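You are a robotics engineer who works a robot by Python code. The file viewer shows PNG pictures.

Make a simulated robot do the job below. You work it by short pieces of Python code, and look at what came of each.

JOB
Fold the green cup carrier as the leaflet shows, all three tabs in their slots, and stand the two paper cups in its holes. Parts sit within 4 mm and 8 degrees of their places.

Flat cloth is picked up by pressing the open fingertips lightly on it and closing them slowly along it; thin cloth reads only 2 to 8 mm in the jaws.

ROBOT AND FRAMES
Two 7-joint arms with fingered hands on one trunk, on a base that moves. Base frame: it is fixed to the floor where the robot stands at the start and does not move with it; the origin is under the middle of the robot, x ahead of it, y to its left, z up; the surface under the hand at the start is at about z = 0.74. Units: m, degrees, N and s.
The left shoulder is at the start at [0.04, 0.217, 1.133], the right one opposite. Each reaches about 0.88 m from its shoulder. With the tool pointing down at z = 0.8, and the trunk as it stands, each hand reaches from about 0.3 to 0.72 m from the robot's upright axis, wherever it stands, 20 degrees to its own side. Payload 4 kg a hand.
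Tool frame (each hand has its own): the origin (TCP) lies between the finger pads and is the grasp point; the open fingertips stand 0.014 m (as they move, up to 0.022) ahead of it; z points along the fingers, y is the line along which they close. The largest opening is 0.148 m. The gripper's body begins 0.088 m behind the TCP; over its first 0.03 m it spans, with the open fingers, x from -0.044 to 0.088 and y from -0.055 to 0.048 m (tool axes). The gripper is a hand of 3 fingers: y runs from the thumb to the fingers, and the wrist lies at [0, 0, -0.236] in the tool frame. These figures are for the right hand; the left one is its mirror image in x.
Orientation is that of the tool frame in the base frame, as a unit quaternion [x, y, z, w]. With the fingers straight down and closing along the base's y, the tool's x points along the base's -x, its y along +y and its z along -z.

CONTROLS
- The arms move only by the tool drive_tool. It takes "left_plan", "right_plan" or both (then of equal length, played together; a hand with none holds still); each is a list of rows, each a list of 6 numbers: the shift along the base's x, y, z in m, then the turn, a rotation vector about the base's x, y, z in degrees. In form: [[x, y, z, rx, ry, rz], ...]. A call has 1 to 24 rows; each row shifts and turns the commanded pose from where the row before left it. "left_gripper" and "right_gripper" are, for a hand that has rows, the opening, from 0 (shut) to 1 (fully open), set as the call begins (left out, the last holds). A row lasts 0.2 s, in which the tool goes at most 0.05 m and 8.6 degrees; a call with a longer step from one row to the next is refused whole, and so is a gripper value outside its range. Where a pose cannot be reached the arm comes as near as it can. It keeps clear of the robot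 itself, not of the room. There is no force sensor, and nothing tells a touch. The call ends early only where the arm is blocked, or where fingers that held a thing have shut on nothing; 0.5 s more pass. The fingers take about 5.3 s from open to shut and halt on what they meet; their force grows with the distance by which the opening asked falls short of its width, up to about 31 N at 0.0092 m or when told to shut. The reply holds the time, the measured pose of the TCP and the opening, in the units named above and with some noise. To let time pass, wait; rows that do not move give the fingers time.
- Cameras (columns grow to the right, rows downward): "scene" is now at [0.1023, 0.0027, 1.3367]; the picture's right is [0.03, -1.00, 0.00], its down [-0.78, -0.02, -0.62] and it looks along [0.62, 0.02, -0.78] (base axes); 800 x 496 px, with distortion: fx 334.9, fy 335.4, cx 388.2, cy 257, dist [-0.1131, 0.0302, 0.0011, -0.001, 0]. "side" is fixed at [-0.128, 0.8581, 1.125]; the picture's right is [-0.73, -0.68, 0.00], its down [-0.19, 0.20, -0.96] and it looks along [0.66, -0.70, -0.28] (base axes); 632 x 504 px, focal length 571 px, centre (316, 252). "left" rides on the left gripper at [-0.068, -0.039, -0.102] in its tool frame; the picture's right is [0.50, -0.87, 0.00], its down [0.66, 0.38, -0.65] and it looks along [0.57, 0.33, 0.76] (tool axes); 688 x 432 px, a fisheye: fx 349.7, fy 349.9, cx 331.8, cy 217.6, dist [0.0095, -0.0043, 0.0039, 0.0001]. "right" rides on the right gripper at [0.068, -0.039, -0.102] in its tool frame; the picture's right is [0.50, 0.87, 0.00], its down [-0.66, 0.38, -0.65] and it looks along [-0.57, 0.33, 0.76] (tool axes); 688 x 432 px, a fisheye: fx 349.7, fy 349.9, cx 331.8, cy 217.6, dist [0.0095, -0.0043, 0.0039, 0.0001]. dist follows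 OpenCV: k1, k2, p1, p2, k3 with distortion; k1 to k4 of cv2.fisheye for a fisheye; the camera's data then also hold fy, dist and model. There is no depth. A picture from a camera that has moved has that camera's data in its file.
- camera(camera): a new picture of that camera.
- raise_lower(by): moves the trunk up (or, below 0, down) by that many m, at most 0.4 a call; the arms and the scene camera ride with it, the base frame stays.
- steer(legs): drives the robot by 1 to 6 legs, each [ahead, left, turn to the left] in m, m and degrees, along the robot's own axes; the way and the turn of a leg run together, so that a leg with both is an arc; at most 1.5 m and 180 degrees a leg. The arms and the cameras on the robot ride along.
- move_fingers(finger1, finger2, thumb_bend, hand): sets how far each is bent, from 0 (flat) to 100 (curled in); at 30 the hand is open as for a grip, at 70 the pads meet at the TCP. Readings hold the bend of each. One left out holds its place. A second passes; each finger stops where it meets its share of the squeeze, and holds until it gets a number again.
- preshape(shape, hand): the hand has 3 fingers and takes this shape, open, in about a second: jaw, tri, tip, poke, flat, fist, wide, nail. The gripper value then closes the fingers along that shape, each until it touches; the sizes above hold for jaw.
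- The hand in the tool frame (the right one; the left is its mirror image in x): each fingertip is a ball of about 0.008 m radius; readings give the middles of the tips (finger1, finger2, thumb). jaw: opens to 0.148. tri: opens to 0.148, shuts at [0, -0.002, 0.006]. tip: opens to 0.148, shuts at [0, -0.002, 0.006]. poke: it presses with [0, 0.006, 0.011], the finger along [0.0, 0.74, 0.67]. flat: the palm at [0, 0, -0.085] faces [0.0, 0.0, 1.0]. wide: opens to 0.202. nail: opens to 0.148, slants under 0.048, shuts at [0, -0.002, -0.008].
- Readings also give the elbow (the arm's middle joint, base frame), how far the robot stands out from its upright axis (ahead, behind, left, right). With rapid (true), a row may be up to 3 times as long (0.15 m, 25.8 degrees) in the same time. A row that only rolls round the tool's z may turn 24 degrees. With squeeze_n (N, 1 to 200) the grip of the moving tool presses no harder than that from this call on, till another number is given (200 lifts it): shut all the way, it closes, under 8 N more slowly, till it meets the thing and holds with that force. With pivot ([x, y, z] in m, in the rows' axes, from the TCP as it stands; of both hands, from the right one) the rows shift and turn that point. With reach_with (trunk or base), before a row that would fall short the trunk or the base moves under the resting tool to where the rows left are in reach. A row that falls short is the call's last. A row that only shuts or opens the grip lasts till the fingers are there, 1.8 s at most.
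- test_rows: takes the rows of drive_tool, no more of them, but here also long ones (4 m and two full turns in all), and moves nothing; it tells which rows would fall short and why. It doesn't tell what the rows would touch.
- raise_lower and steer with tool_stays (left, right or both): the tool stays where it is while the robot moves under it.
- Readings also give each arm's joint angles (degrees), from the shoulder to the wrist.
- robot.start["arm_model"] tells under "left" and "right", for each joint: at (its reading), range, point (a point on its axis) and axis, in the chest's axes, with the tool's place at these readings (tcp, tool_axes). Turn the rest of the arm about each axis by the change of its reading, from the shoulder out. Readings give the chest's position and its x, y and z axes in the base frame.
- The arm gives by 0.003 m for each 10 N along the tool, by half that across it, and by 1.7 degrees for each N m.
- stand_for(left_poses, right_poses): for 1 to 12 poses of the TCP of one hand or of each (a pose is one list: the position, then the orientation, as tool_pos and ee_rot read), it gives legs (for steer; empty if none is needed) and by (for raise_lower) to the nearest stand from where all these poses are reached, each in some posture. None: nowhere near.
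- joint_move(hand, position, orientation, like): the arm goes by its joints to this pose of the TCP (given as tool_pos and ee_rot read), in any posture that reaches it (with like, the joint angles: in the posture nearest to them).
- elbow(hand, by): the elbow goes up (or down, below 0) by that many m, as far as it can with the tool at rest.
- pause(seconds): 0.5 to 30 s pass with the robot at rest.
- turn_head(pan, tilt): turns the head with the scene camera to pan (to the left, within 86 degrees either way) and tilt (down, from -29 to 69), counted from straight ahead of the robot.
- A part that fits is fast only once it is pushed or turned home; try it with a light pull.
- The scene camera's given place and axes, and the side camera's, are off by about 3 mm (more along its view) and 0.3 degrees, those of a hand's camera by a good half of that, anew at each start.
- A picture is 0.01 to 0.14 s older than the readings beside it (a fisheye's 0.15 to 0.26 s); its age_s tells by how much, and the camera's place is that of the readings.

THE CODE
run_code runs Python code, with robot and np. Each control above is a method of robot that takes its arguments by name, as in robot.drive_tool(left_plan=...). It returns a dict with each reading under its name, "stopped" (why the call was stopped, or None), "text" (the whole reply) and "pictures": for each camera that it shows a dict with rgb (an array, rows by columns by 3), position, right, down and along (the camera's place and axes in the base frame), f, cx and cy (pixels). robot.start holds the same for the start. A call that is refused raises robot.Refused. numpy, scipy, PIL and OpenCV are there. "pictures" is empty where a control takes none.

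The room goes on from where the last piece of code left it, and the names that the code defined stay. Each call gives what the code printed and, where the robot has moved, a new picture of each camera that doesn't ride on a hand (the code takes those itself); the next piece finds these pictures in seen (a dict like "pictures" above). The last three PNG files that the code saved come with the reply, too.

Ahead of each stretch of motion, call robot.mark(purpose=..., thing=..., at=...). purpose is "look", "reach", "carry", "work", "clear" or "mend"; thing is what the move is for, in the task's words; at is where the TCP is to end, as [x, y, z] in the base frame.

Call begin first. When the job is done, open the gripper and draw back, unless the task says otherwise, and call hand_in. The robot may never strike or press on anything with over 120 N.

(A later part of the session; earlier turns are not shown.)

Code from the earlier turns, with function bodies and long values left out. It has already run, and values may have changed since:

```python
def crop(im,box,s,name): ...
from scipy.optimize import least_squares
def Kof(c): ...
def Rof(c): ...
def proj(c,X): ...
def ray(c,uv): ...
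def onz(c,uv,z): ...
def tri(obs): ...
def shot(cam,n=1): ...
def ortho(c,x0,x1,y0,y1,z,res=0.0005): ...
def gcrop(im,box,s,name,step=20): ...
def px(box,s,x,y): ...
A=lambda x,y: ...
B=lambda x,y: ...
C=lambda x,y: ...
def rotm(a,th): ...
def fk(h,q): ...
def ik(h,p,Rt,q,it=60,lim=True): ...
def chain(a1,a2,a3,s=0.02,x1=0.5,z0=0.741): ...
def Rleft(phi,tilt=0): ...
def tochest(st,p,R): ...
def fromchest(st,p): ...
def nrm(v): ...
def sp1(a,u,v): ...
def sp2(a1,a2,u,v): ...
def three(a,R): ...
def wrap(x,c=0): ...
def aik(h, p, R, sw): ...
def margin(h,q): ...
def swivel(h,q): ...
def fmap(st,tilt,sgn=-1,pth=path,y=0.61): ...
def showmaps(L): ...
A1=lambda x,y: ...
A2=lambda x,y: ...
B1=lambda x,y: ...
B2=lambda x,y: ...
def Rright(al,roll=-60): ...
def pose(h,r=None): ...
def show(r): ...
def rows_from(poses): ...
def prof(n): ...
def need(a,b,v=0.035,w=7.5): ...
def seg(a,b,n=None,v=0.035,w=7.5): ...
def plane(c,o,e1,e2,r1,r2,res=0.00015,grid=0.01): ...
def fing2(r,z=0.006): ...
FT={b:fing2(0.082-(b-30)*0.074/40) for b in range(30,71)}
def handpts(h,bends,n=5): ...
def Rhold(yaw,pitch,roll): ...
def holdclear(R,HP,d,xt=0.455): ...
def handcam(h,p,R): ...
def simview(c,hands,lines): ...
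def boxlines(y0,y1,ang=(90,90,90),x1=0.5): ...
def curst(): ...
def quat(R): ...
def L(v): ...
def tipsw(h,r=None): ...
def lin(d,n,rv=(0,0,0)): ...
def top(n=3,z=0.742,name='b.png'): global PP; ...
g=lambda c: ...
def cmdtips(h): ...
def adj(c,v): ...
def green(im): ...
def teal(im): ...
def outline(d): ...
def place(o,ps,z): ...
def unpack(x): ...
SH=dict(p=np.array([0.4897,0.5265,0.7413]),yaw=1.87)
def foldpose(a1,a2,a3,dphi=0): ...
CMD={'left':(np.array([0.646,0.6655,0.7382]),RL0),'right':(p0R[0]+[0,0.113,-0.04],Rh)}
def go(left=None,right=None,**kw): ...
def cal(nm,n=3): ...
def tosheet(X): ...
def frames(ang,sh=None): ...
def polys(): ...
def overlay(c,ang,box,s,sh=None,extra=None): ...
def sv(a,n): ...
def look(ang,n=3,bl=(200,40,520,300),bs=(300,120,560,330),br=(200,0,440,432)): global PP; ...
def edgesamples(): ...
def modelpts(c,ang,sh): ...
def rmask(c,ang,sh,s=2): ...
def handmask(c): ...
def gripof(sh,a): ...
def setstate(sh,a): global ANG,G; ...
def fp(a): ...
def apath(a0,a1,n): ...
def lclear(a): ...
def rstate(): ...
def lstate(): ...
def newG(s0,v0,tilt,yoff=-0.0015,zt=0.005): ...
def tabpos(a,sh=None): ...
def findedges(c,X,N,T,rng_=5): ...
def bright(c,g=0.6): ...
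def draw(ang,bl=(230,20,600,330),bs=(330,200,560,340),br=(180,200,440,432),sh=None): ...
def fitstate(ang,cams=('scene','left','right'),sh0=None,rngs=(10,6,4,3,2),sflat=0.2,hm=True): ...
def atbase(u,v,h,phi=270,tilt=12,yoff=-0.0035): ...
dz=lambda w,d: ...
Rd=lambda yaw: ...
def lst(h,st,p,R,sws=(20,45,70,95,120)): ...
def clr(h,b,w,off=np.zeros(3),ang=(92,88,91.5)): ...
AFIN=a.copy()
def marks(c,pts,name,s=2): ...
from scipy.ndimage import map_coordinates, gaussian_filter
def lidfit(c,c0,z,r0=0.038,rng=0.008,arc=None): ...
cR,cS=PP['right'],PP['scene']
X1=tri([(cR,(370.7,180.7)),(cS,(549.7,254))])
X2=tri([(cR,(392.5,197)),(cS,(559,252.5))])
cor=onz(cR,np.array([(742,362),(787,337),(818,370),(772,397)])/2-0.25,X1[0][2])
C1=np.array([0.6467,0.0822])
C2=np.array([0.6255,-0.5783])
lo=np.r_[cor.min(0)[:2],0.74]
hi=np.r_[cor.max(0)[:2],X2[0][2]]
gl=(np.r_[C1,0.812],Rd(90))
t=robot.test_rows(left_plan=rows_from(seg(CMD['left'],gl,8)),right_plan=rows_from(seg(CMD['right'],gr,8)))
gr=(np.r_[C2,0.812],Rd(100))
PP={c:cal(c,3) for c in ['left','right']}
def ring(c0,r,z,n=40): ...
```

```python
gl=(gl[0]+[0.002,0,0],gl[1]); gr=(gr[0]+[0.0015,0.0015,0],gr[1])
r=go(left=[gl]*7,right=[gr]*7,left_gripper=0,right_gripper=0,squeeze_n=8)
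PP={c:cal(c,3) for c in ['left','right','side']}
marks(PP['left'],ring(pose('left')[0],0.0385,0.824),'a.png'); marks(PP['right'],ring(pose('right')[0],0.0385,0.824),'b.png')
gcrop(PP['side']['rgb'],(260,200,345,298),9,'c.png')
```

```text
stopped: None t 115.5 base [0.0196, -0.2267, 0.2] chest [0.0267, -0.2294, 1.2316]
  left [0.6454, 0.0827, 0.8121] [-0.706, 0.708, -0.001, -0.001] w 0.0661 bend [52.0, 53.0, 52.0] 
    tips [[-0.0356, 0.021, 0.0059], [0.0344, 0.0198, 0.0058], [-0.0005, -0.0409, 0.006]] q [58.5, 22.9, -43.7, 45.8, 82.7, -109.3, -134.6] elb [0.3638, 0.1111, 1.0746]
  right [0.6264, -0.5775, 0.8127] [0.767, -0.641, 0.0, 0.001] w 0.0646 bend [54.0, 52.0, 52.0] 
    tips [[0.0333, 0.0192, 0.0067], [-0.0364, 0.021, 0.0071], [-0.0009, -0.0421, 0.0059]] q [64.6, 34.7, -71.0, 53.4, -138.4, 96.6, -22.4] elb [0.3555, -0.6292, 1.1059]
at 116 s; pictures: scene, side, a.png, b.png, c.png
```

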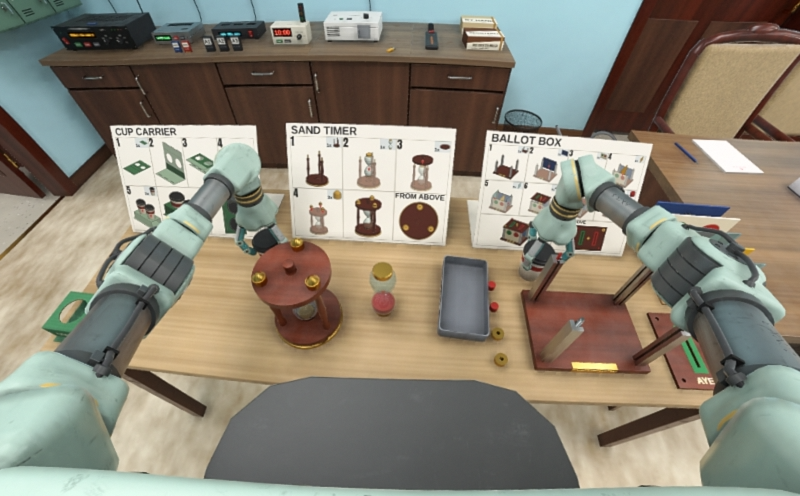

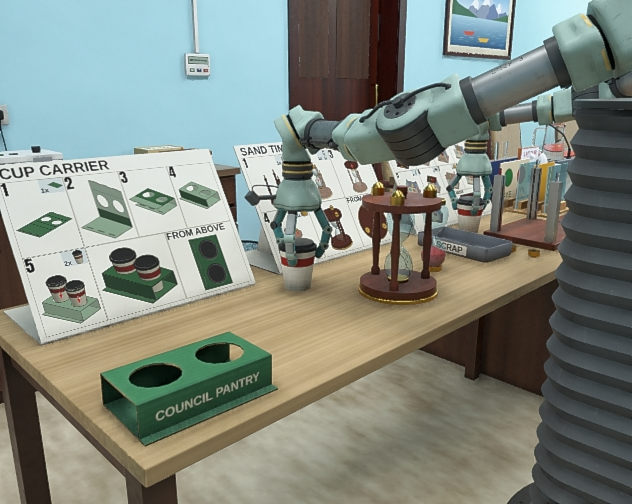

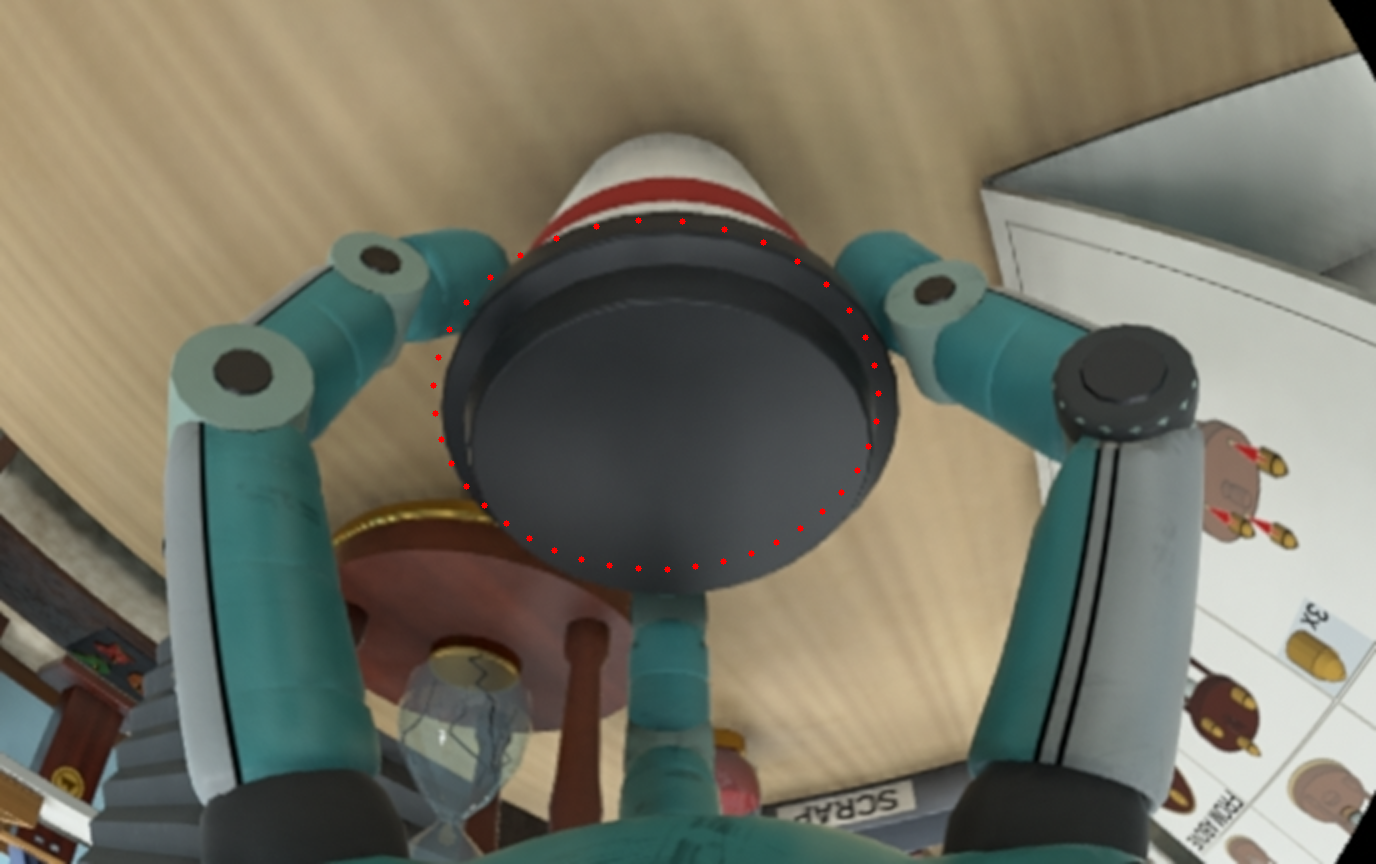

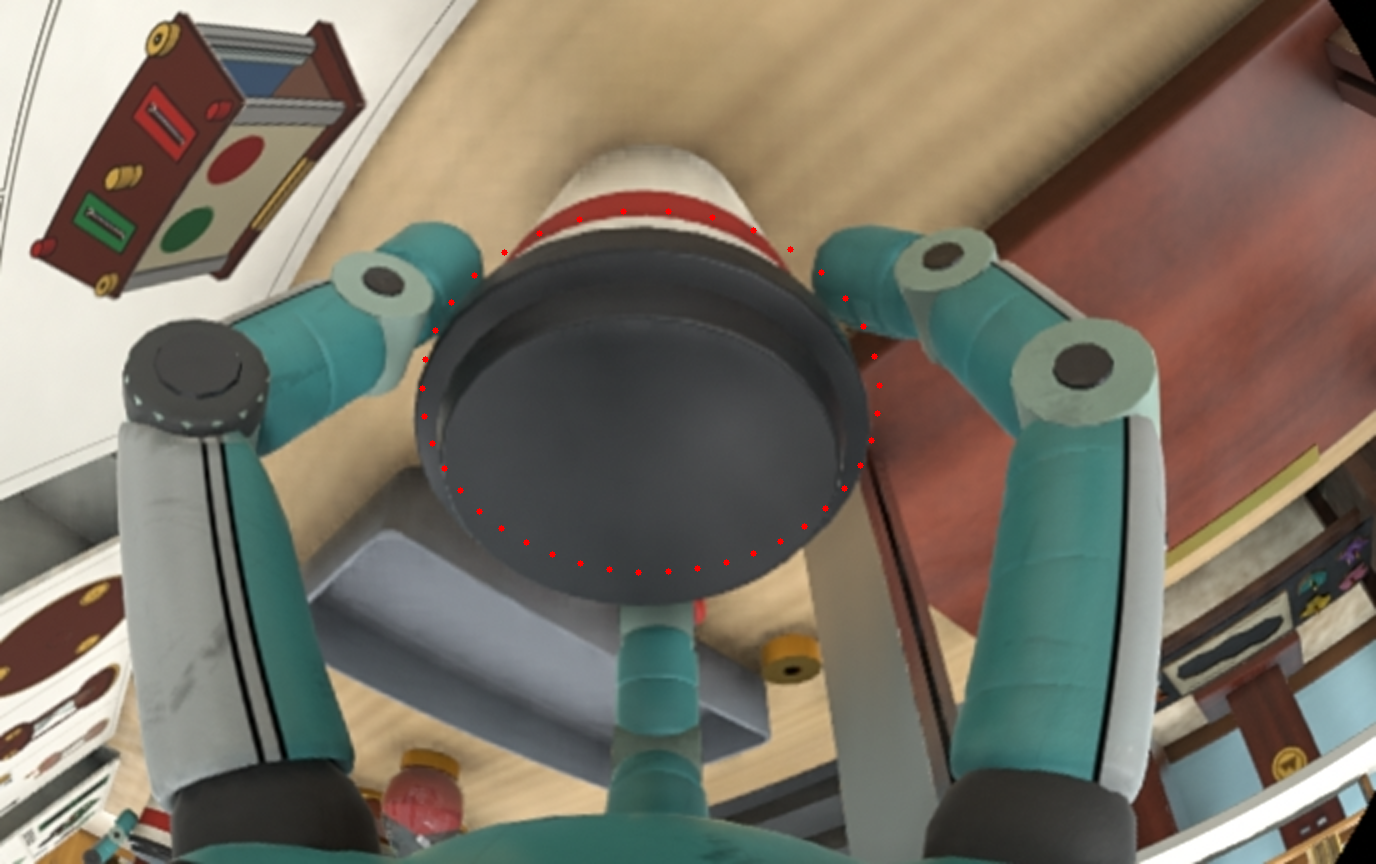

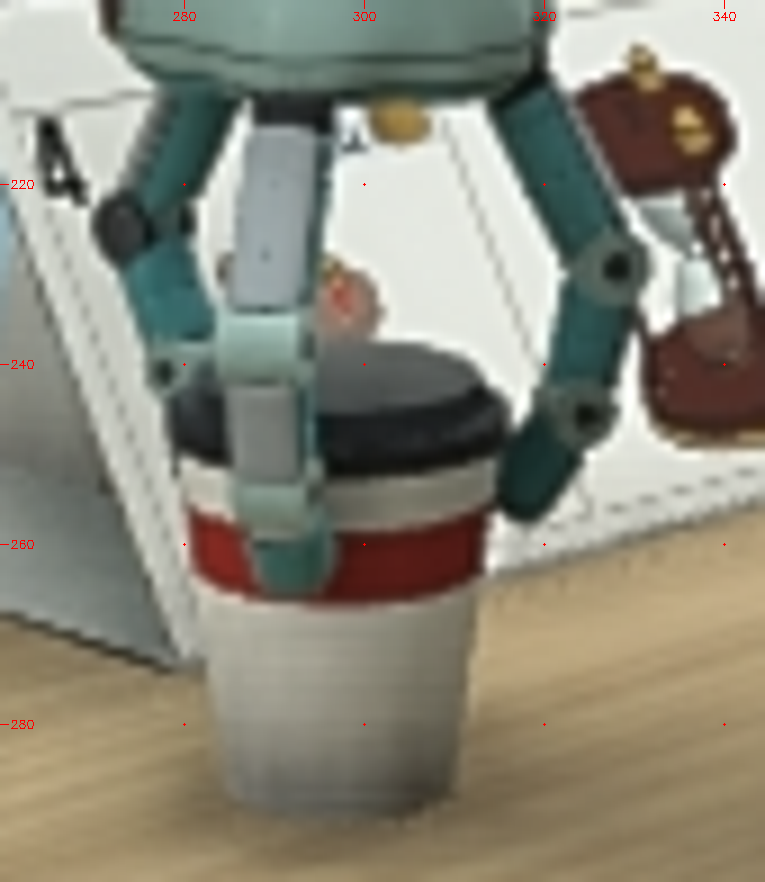

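```python
PG=dict(PP); GP={h:pose(h) for h in ('left','right')}
F=frames(AFIN); HL,HR=[F[2][0]+F[2][1]@np.array([0.05,v,0]) for v in (0.046,-0.046)]; print(HL,HR)
for y in (0.22,0.28,0.34):
    print(y); lst('right',(0.02,y,0,1.232),np.r_[HR[:2],0.815],Rd(115),sws=(45,70,90))
ul=(np.r_[gl[0][:2]+[-0.01,0],0.905],gl[1]); ur=(np.r_[gr[0][:2]+[0.008,0],1.06],gr[1])
robot.mark(purpose='carry',thing='the two paper cups, to the cup carrier',at=L(np.r_[HL[:2],0.815]))
lp=seg(CMD['left'],ul,9)[1:]; rp=seg(CMD['right'],ur,9)[1:]
r=go(left=lp,right=rp)
PP={c:cal(c,3) for c in ['left','right','side']}
marks(PP['left'],ring(pose('left')[0],0.0385,pose('left')[0][2]+0.012),'a.png'); marks(PP['right'],ring(pose('right')[0],0.0385,pose('right')[0][2]+0.012),'b.png')
gcrop(PP['side']['rgb'],(250,30,520,270),4,'c.png')
```

```text
[0.4505 0.528  0.7863] [0.4428 0.4363 0.7863]
0.22
  sw 45 [([53, -25, -70, 52, 81, -115, -97], -1), ([53, -25, -70, 52, -176, 115, 6], -11)] elb [0.32 0.18 1.05]
  sw 70 [([64, -23, -89, 52, 96, -102, -97], 0), ([64, -23, -89, 52, -147, 102, 20], 0)] elb [0.35 0.17 1.09]
  sw 90 [([72, -24, -104, 52, 107, -89, -99], -1), ([72, -24, -104, 52, -125, 89, 28], -1)] elb [0.36 0.18 1.13]
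0.28
  sw 45 [([51, -14, -69, 70, 87, -125, -89], 8), ([51, -14, -69, 70, 179, 125, 3], -14)] elb [0.34 0.18 1.02]
  sw 70 [([63, -12, -88, 70, 97, -106, -90], 11), ([63, -12, -88, 70, -151, 106, 23], 11)] elb [0.38 0.17 1.08]
  sw 90 [([73, -13, -103, 70, 104, -90, -92], 10), ([73, -13, -103, 70, -129, 90, 34], 10)] elb [0.39 0.17 1.13]
0.34
  sw 45 [([48, -5, -67, 83, 92, -132, -84], 18), ([48, -5, -67, 83, 175, 132, -2], -10)] elb [0.34 0.18 1.  ]
  sw 70 [([62, -2, -87, 83, 97, -110, -86], 21), ([62, -2, -87, 83, -154, 110, 23], 10)] elb [0.38 0.16 1.06]
  sw 90 [([73, -3, -103, 83, 102, -91, -89], 20), ([73, -3, -103, 83, -132, 91, 37], 20)] elb [0.41 0.17 1.12]
stopped: None t 117.9 base [0.0196, -0.2267, 0.2] chest [0.0263, -0.23, 1.2314]
  left [0.6374, 0.0821, 0.9064] [-0.706, 0.708, -0.002, -0.001] w 0.0624 bend [53.0, 55.0, 52.0] 
    tips [[-0.0353, 0.0189, 0.0059], [0.0305, 0.018, 0.0043], [-0.0001, -0.0401, 0.0055]] q [62.3, 28.4, -43.5, 61.1, 98.9, -129.3, -115.9] elb [0.3643, 0.1453, 1.0989]
  right [0.634, -0.5772, 1.0594] [0.766, -0.642, -0.001, 0.001] w 0.0646 bend [55.0, 52.0, 52.0] 
    tips [[0.0327, 0.0177, 0.005], [-0.0354, 0.0198, 0.0067], [0.0003, -0.0415, 0.0057]] q [92.4, 39.1, -80.5, 61.2, -137.7, 125.0, -31.9] elb [0.361, -0.6518, 1.2523]
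at 118 s; pictures: scene, side, a.png, b.png, c.png
```

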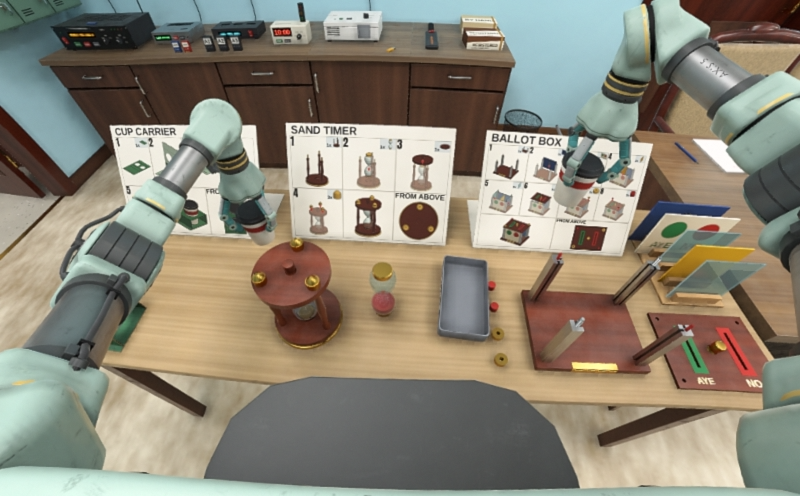

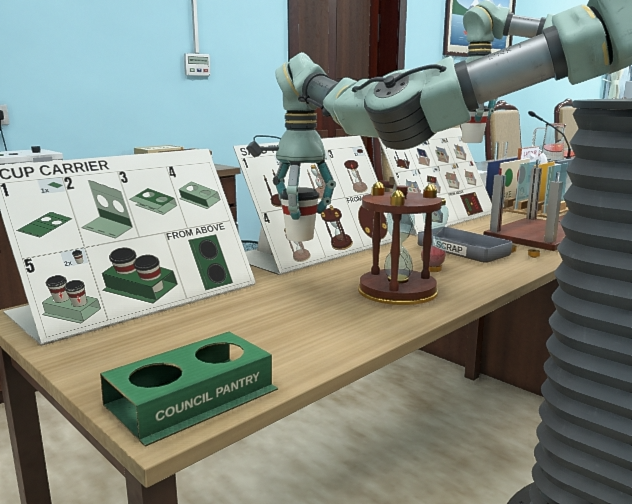

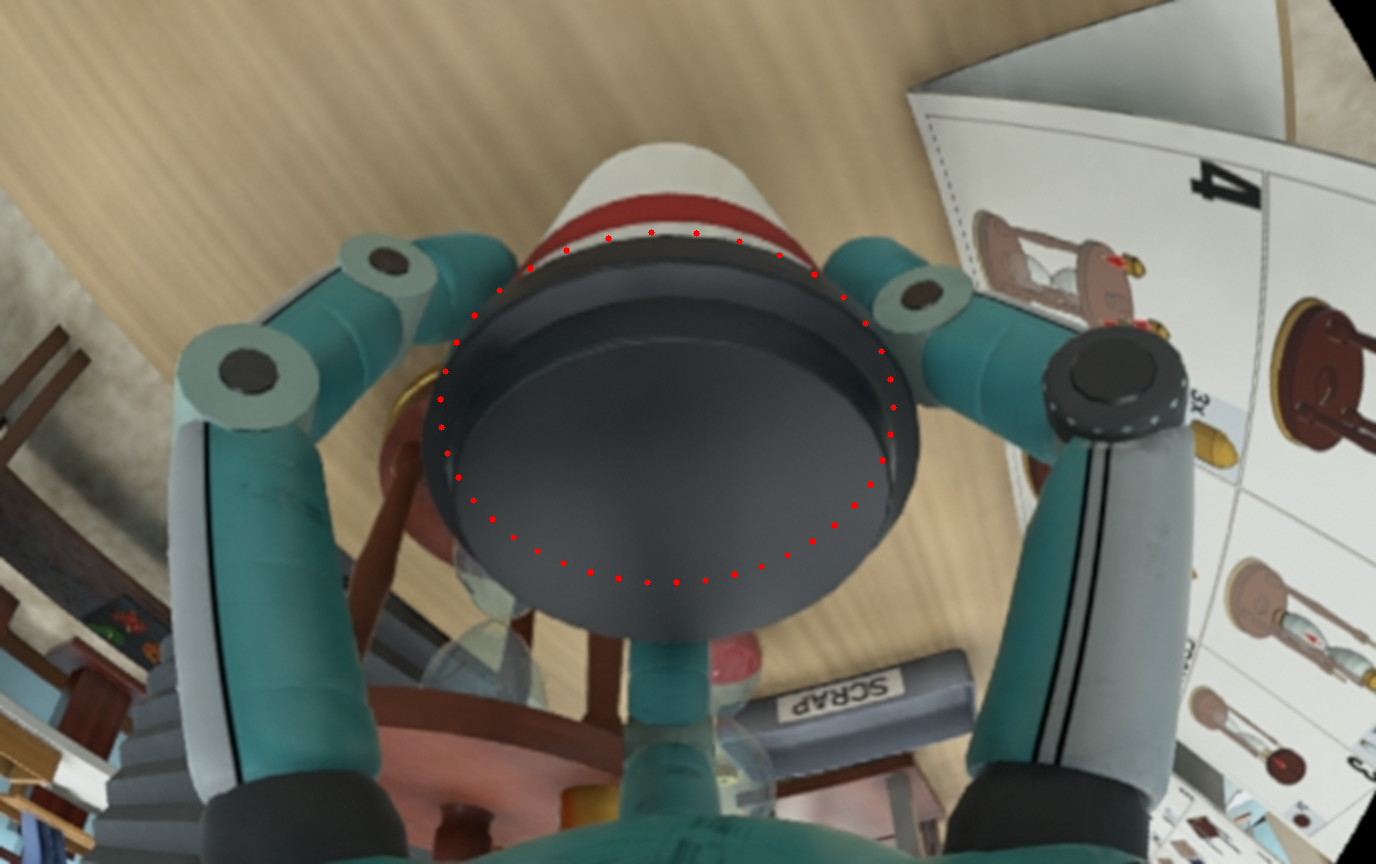

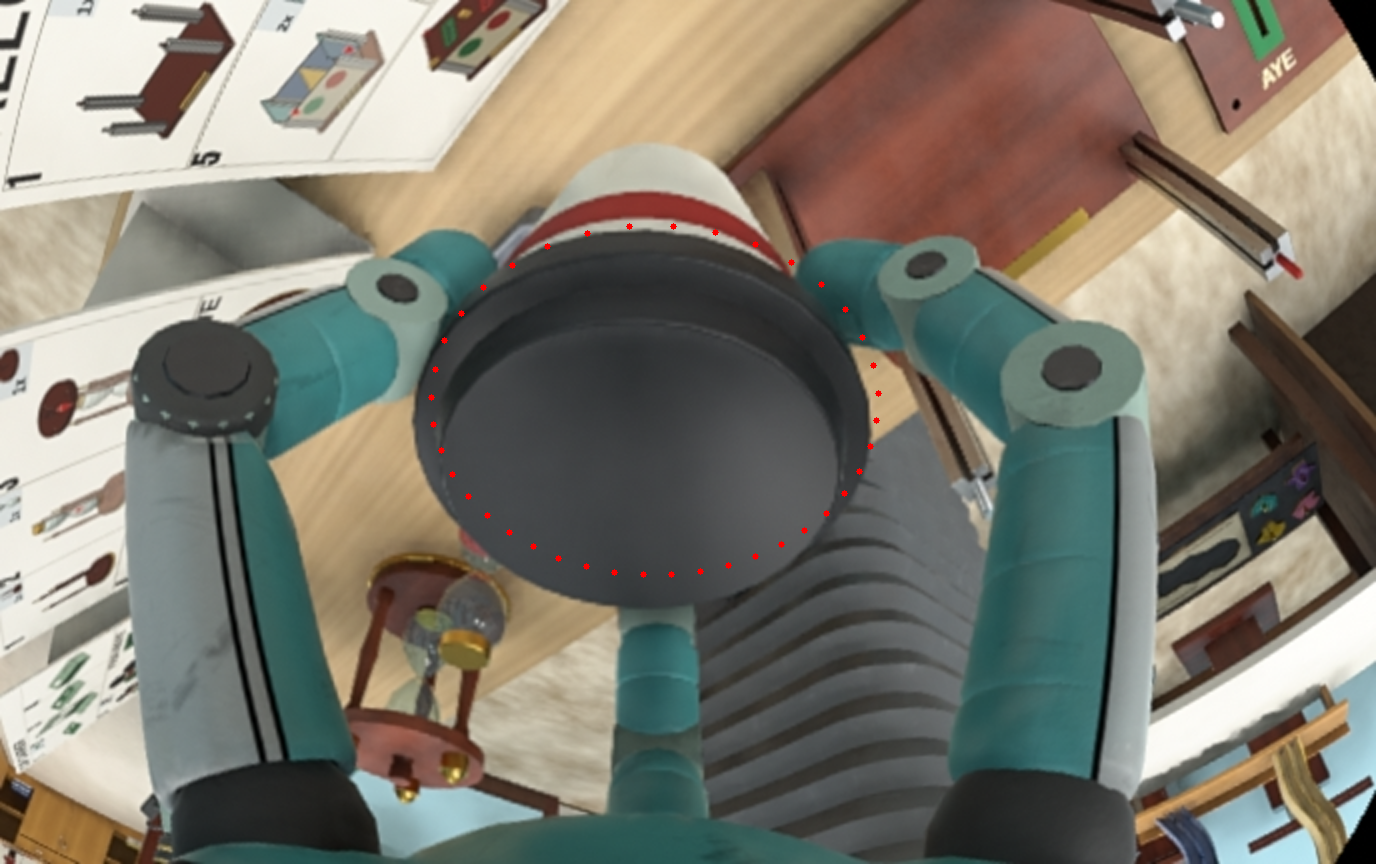

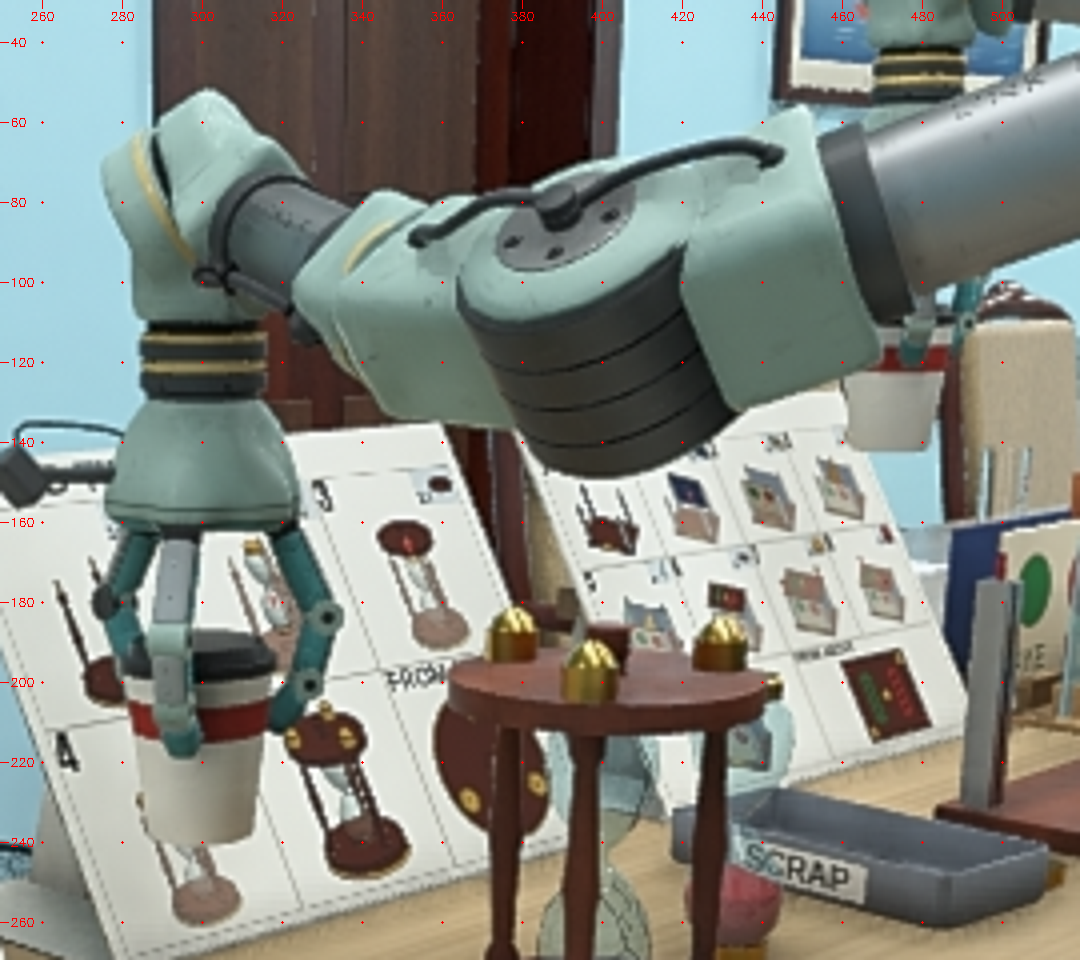

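```python
r=robot.steer(legs=[[0.0,0.557,0]]); show(r)
for h in ('left','right'): CMD[h]=pose(h)
PP={c:cal(c,4) for c in ['scene','left','right','side']}
gcrop(bright(PG['left'],0.6)['rgb'],(200,50,470,330),4,'a.png')
gcrop(bright(PP['left'],0.6)['rgb'],(200,50,470,330),4,'b.png')
```

```text
stopped: None t 121.4 base [0.0163, 0.3207, -0.2] chest [0.0271, 0.3195, 1.2321]
  left [0.6397, 0.6271, 0.9061] [-0.703, 0.711, -0.001, -0.001] w 0.0623 bend [53.0, 55.0, 53.0] 
    tips [[-0.0353, 0.0189, 0.0059], [0.0305, 0.018, 0.0043], [-0.0001, -0.0401, 0.0055]] q [62.3, 28.4, -43.5, 61.1, 98.9, -129.2, -116.0] elb [0.3638, 0.6947, 1.0981]
  right [0.6324, -0.0325, 1.0601] [0.764, -0.646, -0.001, 0.001] w 0.0646 bend [55.0, 52.0, 52.0] 
    tips [[0.0327, 0.0177, 0.005], [-0.0354, 0.0198, 0.0067], [0.0003, -0.0415, 0.0057]] q [92.4, 39.0, -80.5, 60.9, -137.8, 125.0, -32.0] elb [0.3589, -0.1042, 1.2503]
at 121 s; pictures: scene, side, a.png, b.png
```

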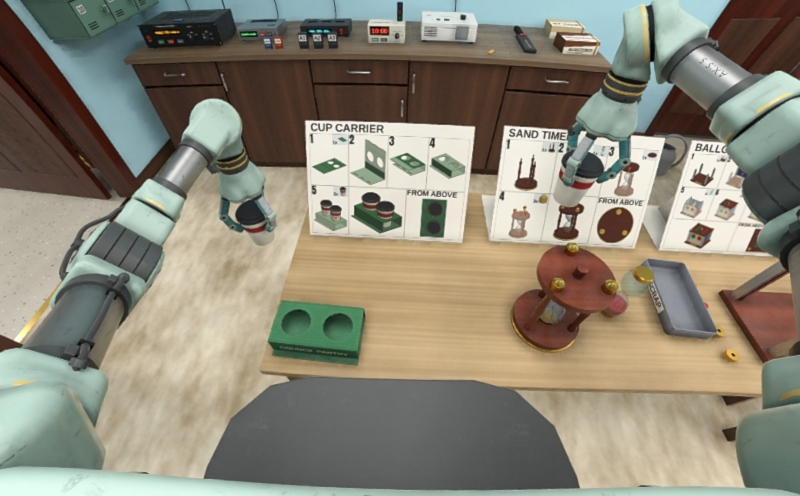

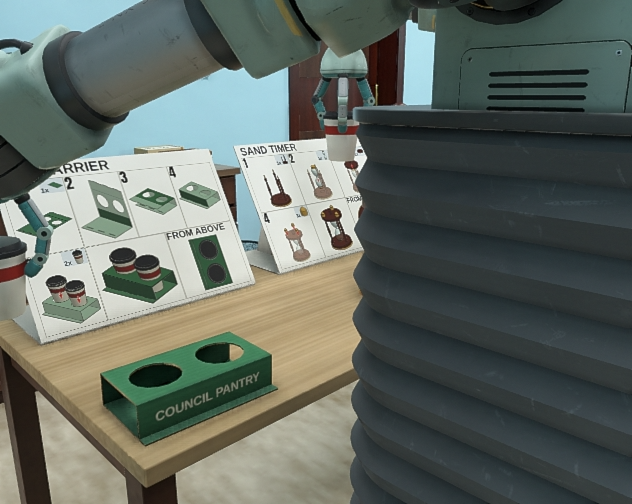

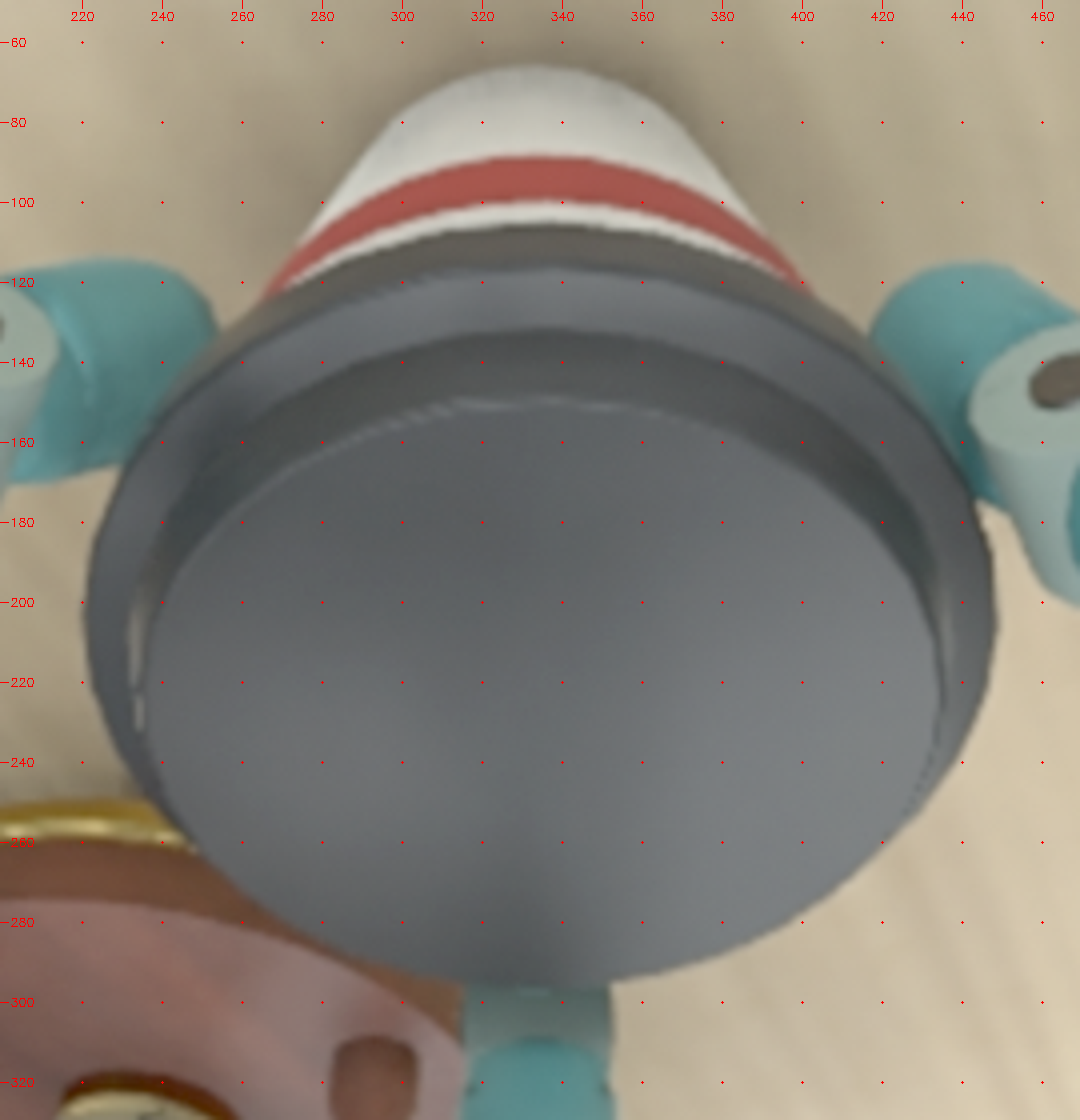

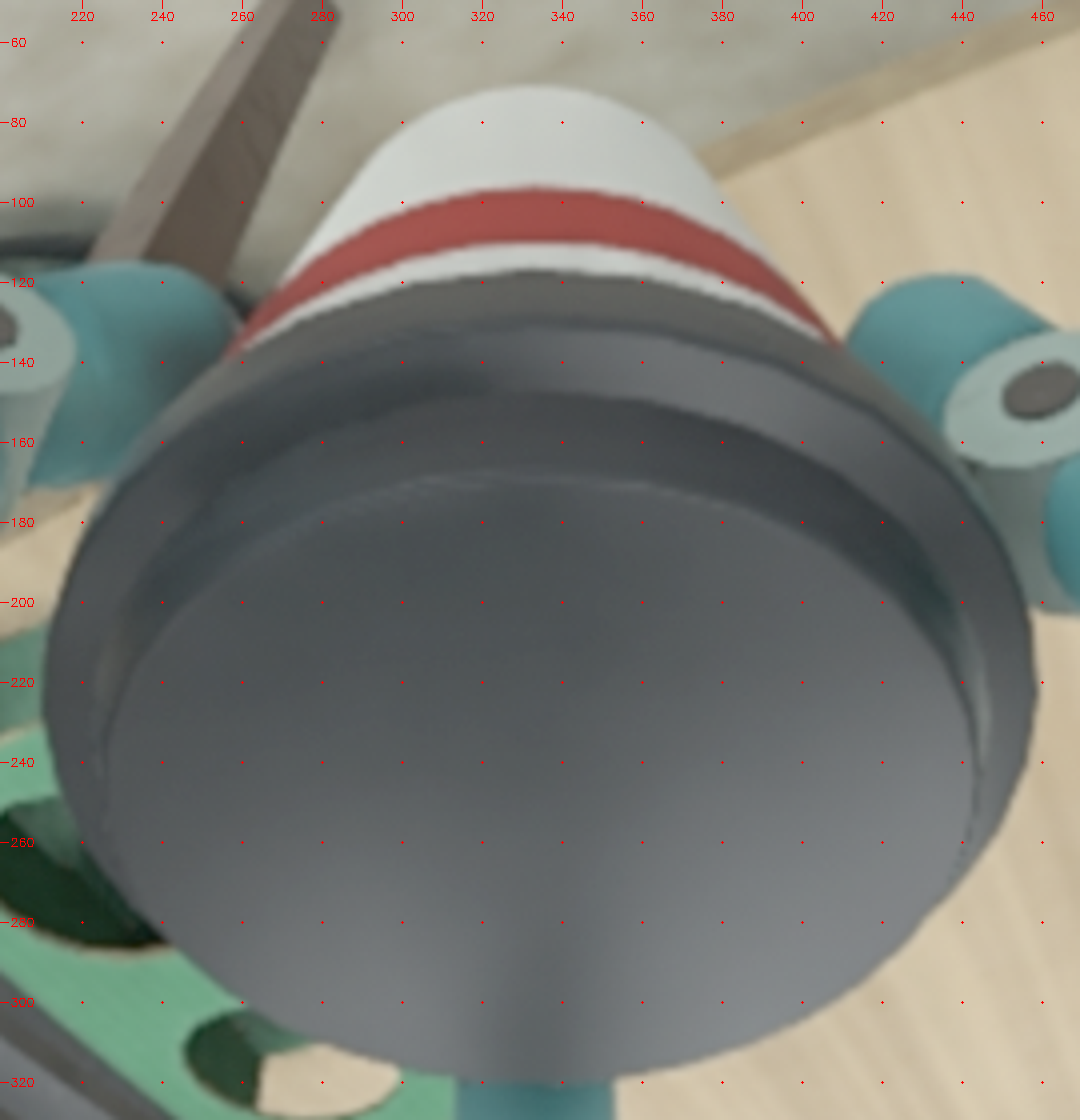

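```python
RG=np.array([[0,0.026],[0.051,0.0313],[0.068,0.033],[0.081,0.0375],[0.087,0.0375],[0.095,0.031]])
ARC=[np.arange(-55,56,5),np.arange(-50,51,5),np.arange(-35,36,5),np.arange(-30,31,5),np.r_[np.arange(76,105,3),np.arange(-104,-75,3)],np.r_[np.arange(128,166,4),np.arange(196,234,4)]]
def cuppts(c,x,RG):
    b=x[:3]*1e-3; ax=nrm(np.array([np.radians(x[3]),np.radians(x[4]),1.])); d=c['position']-b; e1=nrm(d-ax*(ax@d)); e2=np.cross(ax,e1)
    X=[];T=[];K=[]
    for k,((h,r),arc) in enumerate(zip(RG,ARC)):
        t=np.radians(arc)[:,None]; X.append(b+ax*h+r*(np.cos(t)*e1+np.sin(t)*e2)); T.append(-np.sin(t)*e1+np.cos(t)*e2); K+=[k]*len(arc)
    return np.vstack(X),np.vstack(T),np.array(K),b+ax*0.09
def cupedges(c,x,RG,rg):
    X,T,K,ct=cuppts(c,x,RG); uv=proj(c,X); t=proj(c,X+T*1e-4)-uv; t/=np.linalg.norm(t,axis=1)[:,None]; n=np.c_[t[:,1],-t[:,0]]
    n*=np.sign(((uv-proj(c,ct[None]))*n).sum(1))[:,None]
    im=gaussian_filter(c['rgb'].astype(float),(0.6,0.6,0)); s=np.arange(-rg,rg+.01,0.1); out=[]
    for p,nn,k in zip(uv,n,K):
        q=p+s[:,None]*nn; v=np.stack([map_coordinates(im[...,j],[q[:,1],q[:,0]],order=1) for j in range(3)],1); d=np.gradient(gaussian_filter(v,(5,0)),axis=0)
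        sc=[np.linalg.norm(d,axis=1),d[:,1],-d[:,1],d[:,1],np.linalg.norm(d,axis=1),np.linalg.norm(d,axis=1)][k]
        out.append(q[sc.argmax()])
    return np.array(out),n
def cupres(c,x,RG,ob): return ((proj(c,cuppts(c,x,RG)[0])-ob[0])*ob[1]).sum(1)
xs=[np.r_[646.5,82,740,0,0],np.r_[626,-576,740,0,0]]; cams=[PG['left'],PG['right']]; RG0=RG.copy()
for rg in (7,4,3,2):
    obs=[cupedges(c,x,RG,rg) for c,x in zip(cams,xs)]
    def f(v):
        R_=RG0+v[6:].reshape(6,2)*1e-3
        return np.r_[np.concatenate([cupres(c,np.r_[v[3*i:3*i+3],0,0],R_,ob) for i,(c,ob) in enumerate(zip(cams,obs))]),(v[[2,5]]-740)/1.0,v[6:]/np.r_[0.05,2,4,2,4,2,4,2,4,2,4,2]]
    s=least_squares(f,np.r_[xs[0][:3],xs[1][:3],((RG-RG0)*1e3).ravel()],loss='cauchy',f_scale=rg/4); v=s.x
    xs=[np.r_[v[:3],0,0],np.r_[v[3:6],0,0]]; RG=RG0+v[6:].reshape(6,2)*1e-3
print(xs,RG*1000,np.median(np.abs(s.fun)))
def cupfit(c,x0,rgs=(9,6,4,2.5,2)):
    x=np.array(x0,float)
    for rg in rgs:
        ob=cupedges(c,x,RG,rg); s=least_squares(lambda x:cupres(c,x,RG,ob),x,loss='cauchy',f_scale=rg/5); x=s.x
    return x,np.median(np.abs(s.fun))
for c,x in zip(cams,xs): print(cupfit(c,x))
XC={}
for h,x,up in (('left',xs[0],9),('right',xs[1],0)):
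    x0=x.copy(); x0[:3]+=(PP[h]['position']-PG[h]['position'])*1000+[0,0,up]; XC[h],e=cupfit(PP[h],x0); print(h,XC[h],e,'moved in hand',XC[h]-x0,'rel tcp',XC[h][:3]-pose(h)[0]*1000)
    marks(PP[h],cuppts(PP[h],XC[h],RG)[0],{'left':'a.png','right':'b.png'}[h])
sh,a,cs=fitstate(AFIN,cams=('scene','side'),rngs=(8,6,4,4),hm=False)
```

```text
[array([647.9175,  82.0256, 741.2479,   0.    ,   0.    ]), array([ 625.1051, -573.5607,  739.9075,    0.    ,    0.    ])] [[ 0.0003 26.1422]
 [50.7632 32.667 ]
 [70.3647 35.7343]
 [78.4898 37.5083]
 [87.3363 38.3273]
 [94.595  31.705 ]] 0.12402254298953859
(array([647.7636,  82.1712, 741.2498,   0.1415,  -0.1248]), np.float64(0.10179901653681386))
(array([ 624.808 , -573.6732,  739.8918,    0.2572,    0.1086]), np.float64(0.11071804401301255))
left [640.8978 628.3047 844.5746   0.2008   0.1128] 0.11652685403220603 moved in hand [-0.2108  1.6724  2.4293  0.2008  0.1128] rel tcp [  1.1978   1.2047 -61.5254]
right [631.2904 -32.0473 987.216    0.05     0.6027] 0.17390486930449178 moved in hand [ 0.6906 -0.3046  0.9114  0.05    0.6027] rel tcp [ -1.1096   0.4527 -72.884 ]
fit p [0.4975 0.477  0.7411] yaw/roll/pitch [-4.68  0.12 -0.02] ang [91.3 89.4 91.3] [(151, 0.27), (158, 0.37)] [ 0.1  0.   0.3  0.   0.  -0.   0.1 -0.1 -0.2  0.   0.   0. ] tab [-99.4  -2.2]
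at 121 s; pictures: a.png, b.png
```

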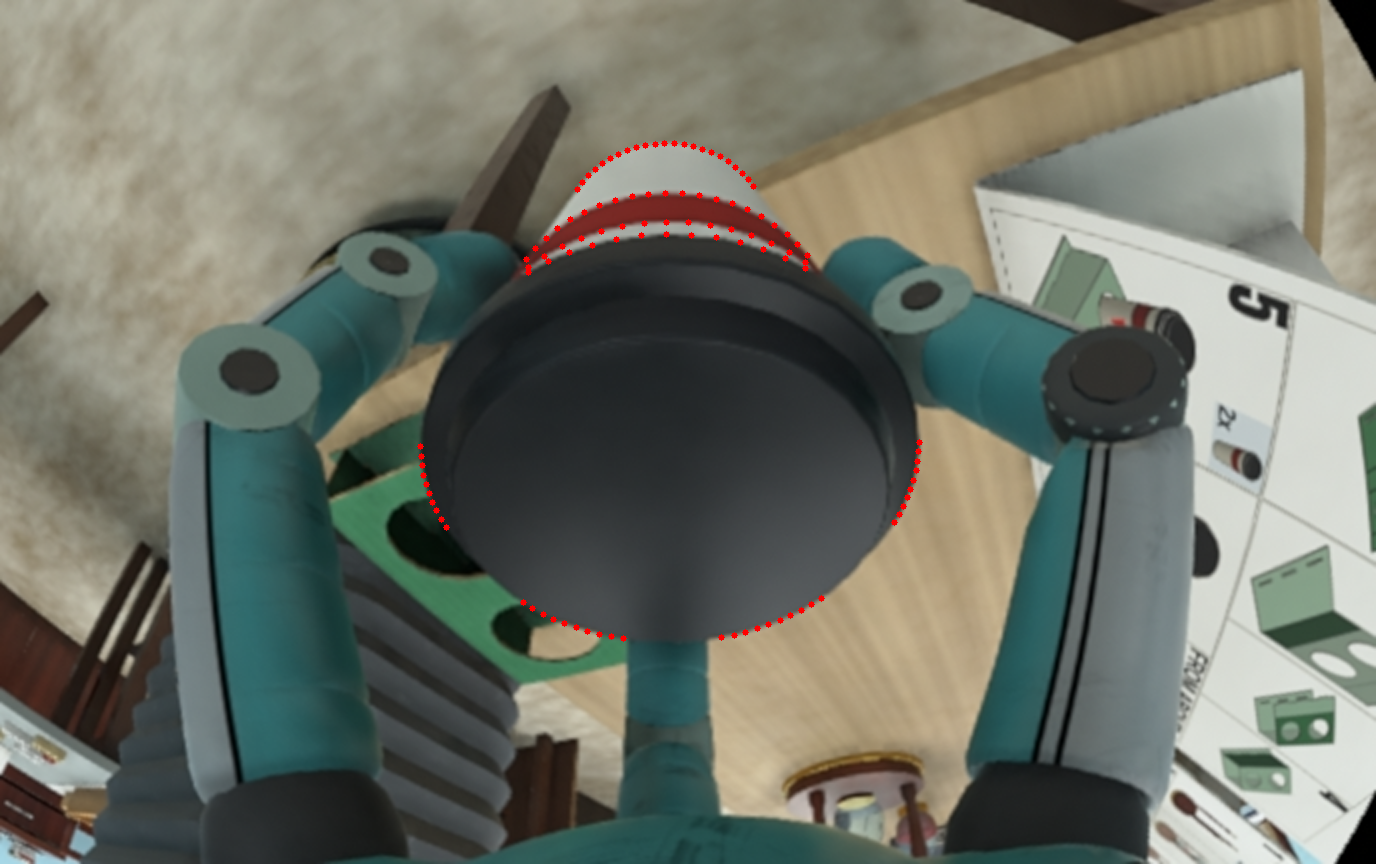

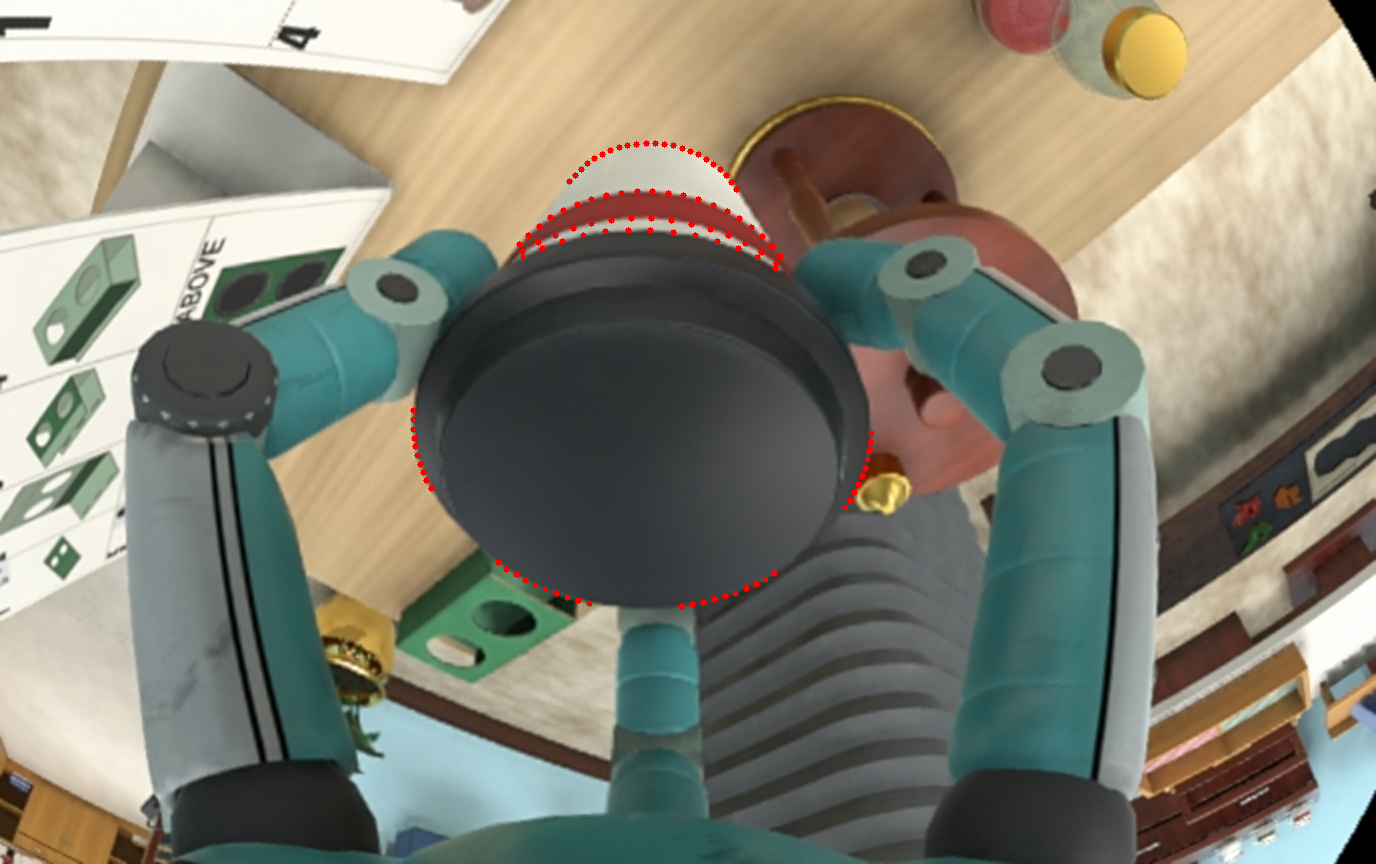

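```python
SH.update(p=np.r_[sh['p'][:2],0.741],yaw=sh['yaw']); AFIN=np.array([91.6,88.6,91.3])
def holes(a_,s_=None):
    F=frames(a_,s_); return [F[2][0]+F[2][1]@np.array([0.05,v,0]) for v in (0.046,-0.046)]
HL,HR=holes(a,sh); print(HL,HR)
off=XC['left'][:3]*1e-3-pose('left')[0]
hv=(np.r_[HL[:2],0.803]-off,Rd(90))
ps=seg(CMD['left'],hv,9)[1:]
z0=CMD['left'][0][2]; ps=[(np.r_[p[:2],z0+(hv[0][2]-z0)*s**2.5],R) for (p,R),s in zip(ps,prof(9)[1:])]
robot.mark(purpose='carry',thing='first paper cup, into the left hole of the cup carrier',at=L(np.r_[hv[0][:2],0.804]))
old=PP['left']['position']
r=go(left=ps)
PP={c:cal(c,4) for c in ['scene','left','side']}
x0=XC['left'].copy(); x0[:3]+=(PP['left']['position']-old)*1000
XC['left'],e=cupfit(PP['left'],x0); print(XC['left'],e,'rel tcp',XC['left'][:3]-pose('left')[0]*1000)
marks(PP['left'],np.vstack([cuppts(PP['left'],XC['left'],RG)[0],ring(HL,0.032,0.7872),ring(HR,0.032,0.7872)]),'a.png')
sv(overlay(bright(PP['left'],0.8),AFIN,(200,0,480,200),4,sh=SH),'b.png')
gcrop(PP['side']['rgb'],(80,250,290,455),5,'c.png')
```

```text
[0.4504 0.5269 0.7855] [0.4429 0.4352 0.7854]
stopped: None t 124.4 base [0.0163, 0.3208, -0.2] chest [0.0252, 0.3215, 1.2332]
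  left [0.4493, 0.5283, 0.8632] [-0.706, 0.709, 0.0, -0.002] w 0.0623 bend [53.0, 55.0, 53.0] 
    tips [[-0.0353, 0.0189, 0.0059], [0.0305, 0.018, 0.0043], [-0.0001, -0.0401, 0.0055]] q [48.6, 41.0, -58.2, 114.4, 109.5, -129.6, -71.7] elb [0.2906, 0.7585, 1.0519]
  right [0.6332, -0.0306, 1.0598] [0.764, -0.645, 0.0, 0.001] w 0.0641 bend [54.0, 53.0, 52.0] 
    tips [[0.0326, 0.0178, 0.0056], [-0.0354, 0.0198, 0.0067], [0.0003, -0.0415, 0.0057]] q [92.4, 38.8, -80.5, 60.6, -137.8, 124.9, -32.1] elb [0.36, -0.1015, 1.2502]
[450.2256 529.973  802.5035   0.4415  -0.0104] 0.10404373043358342 rel tcp [  0.9256   1.673  -60.6965]
at 124 s; pictures: scene, side, a.png, b.png, c.png
```

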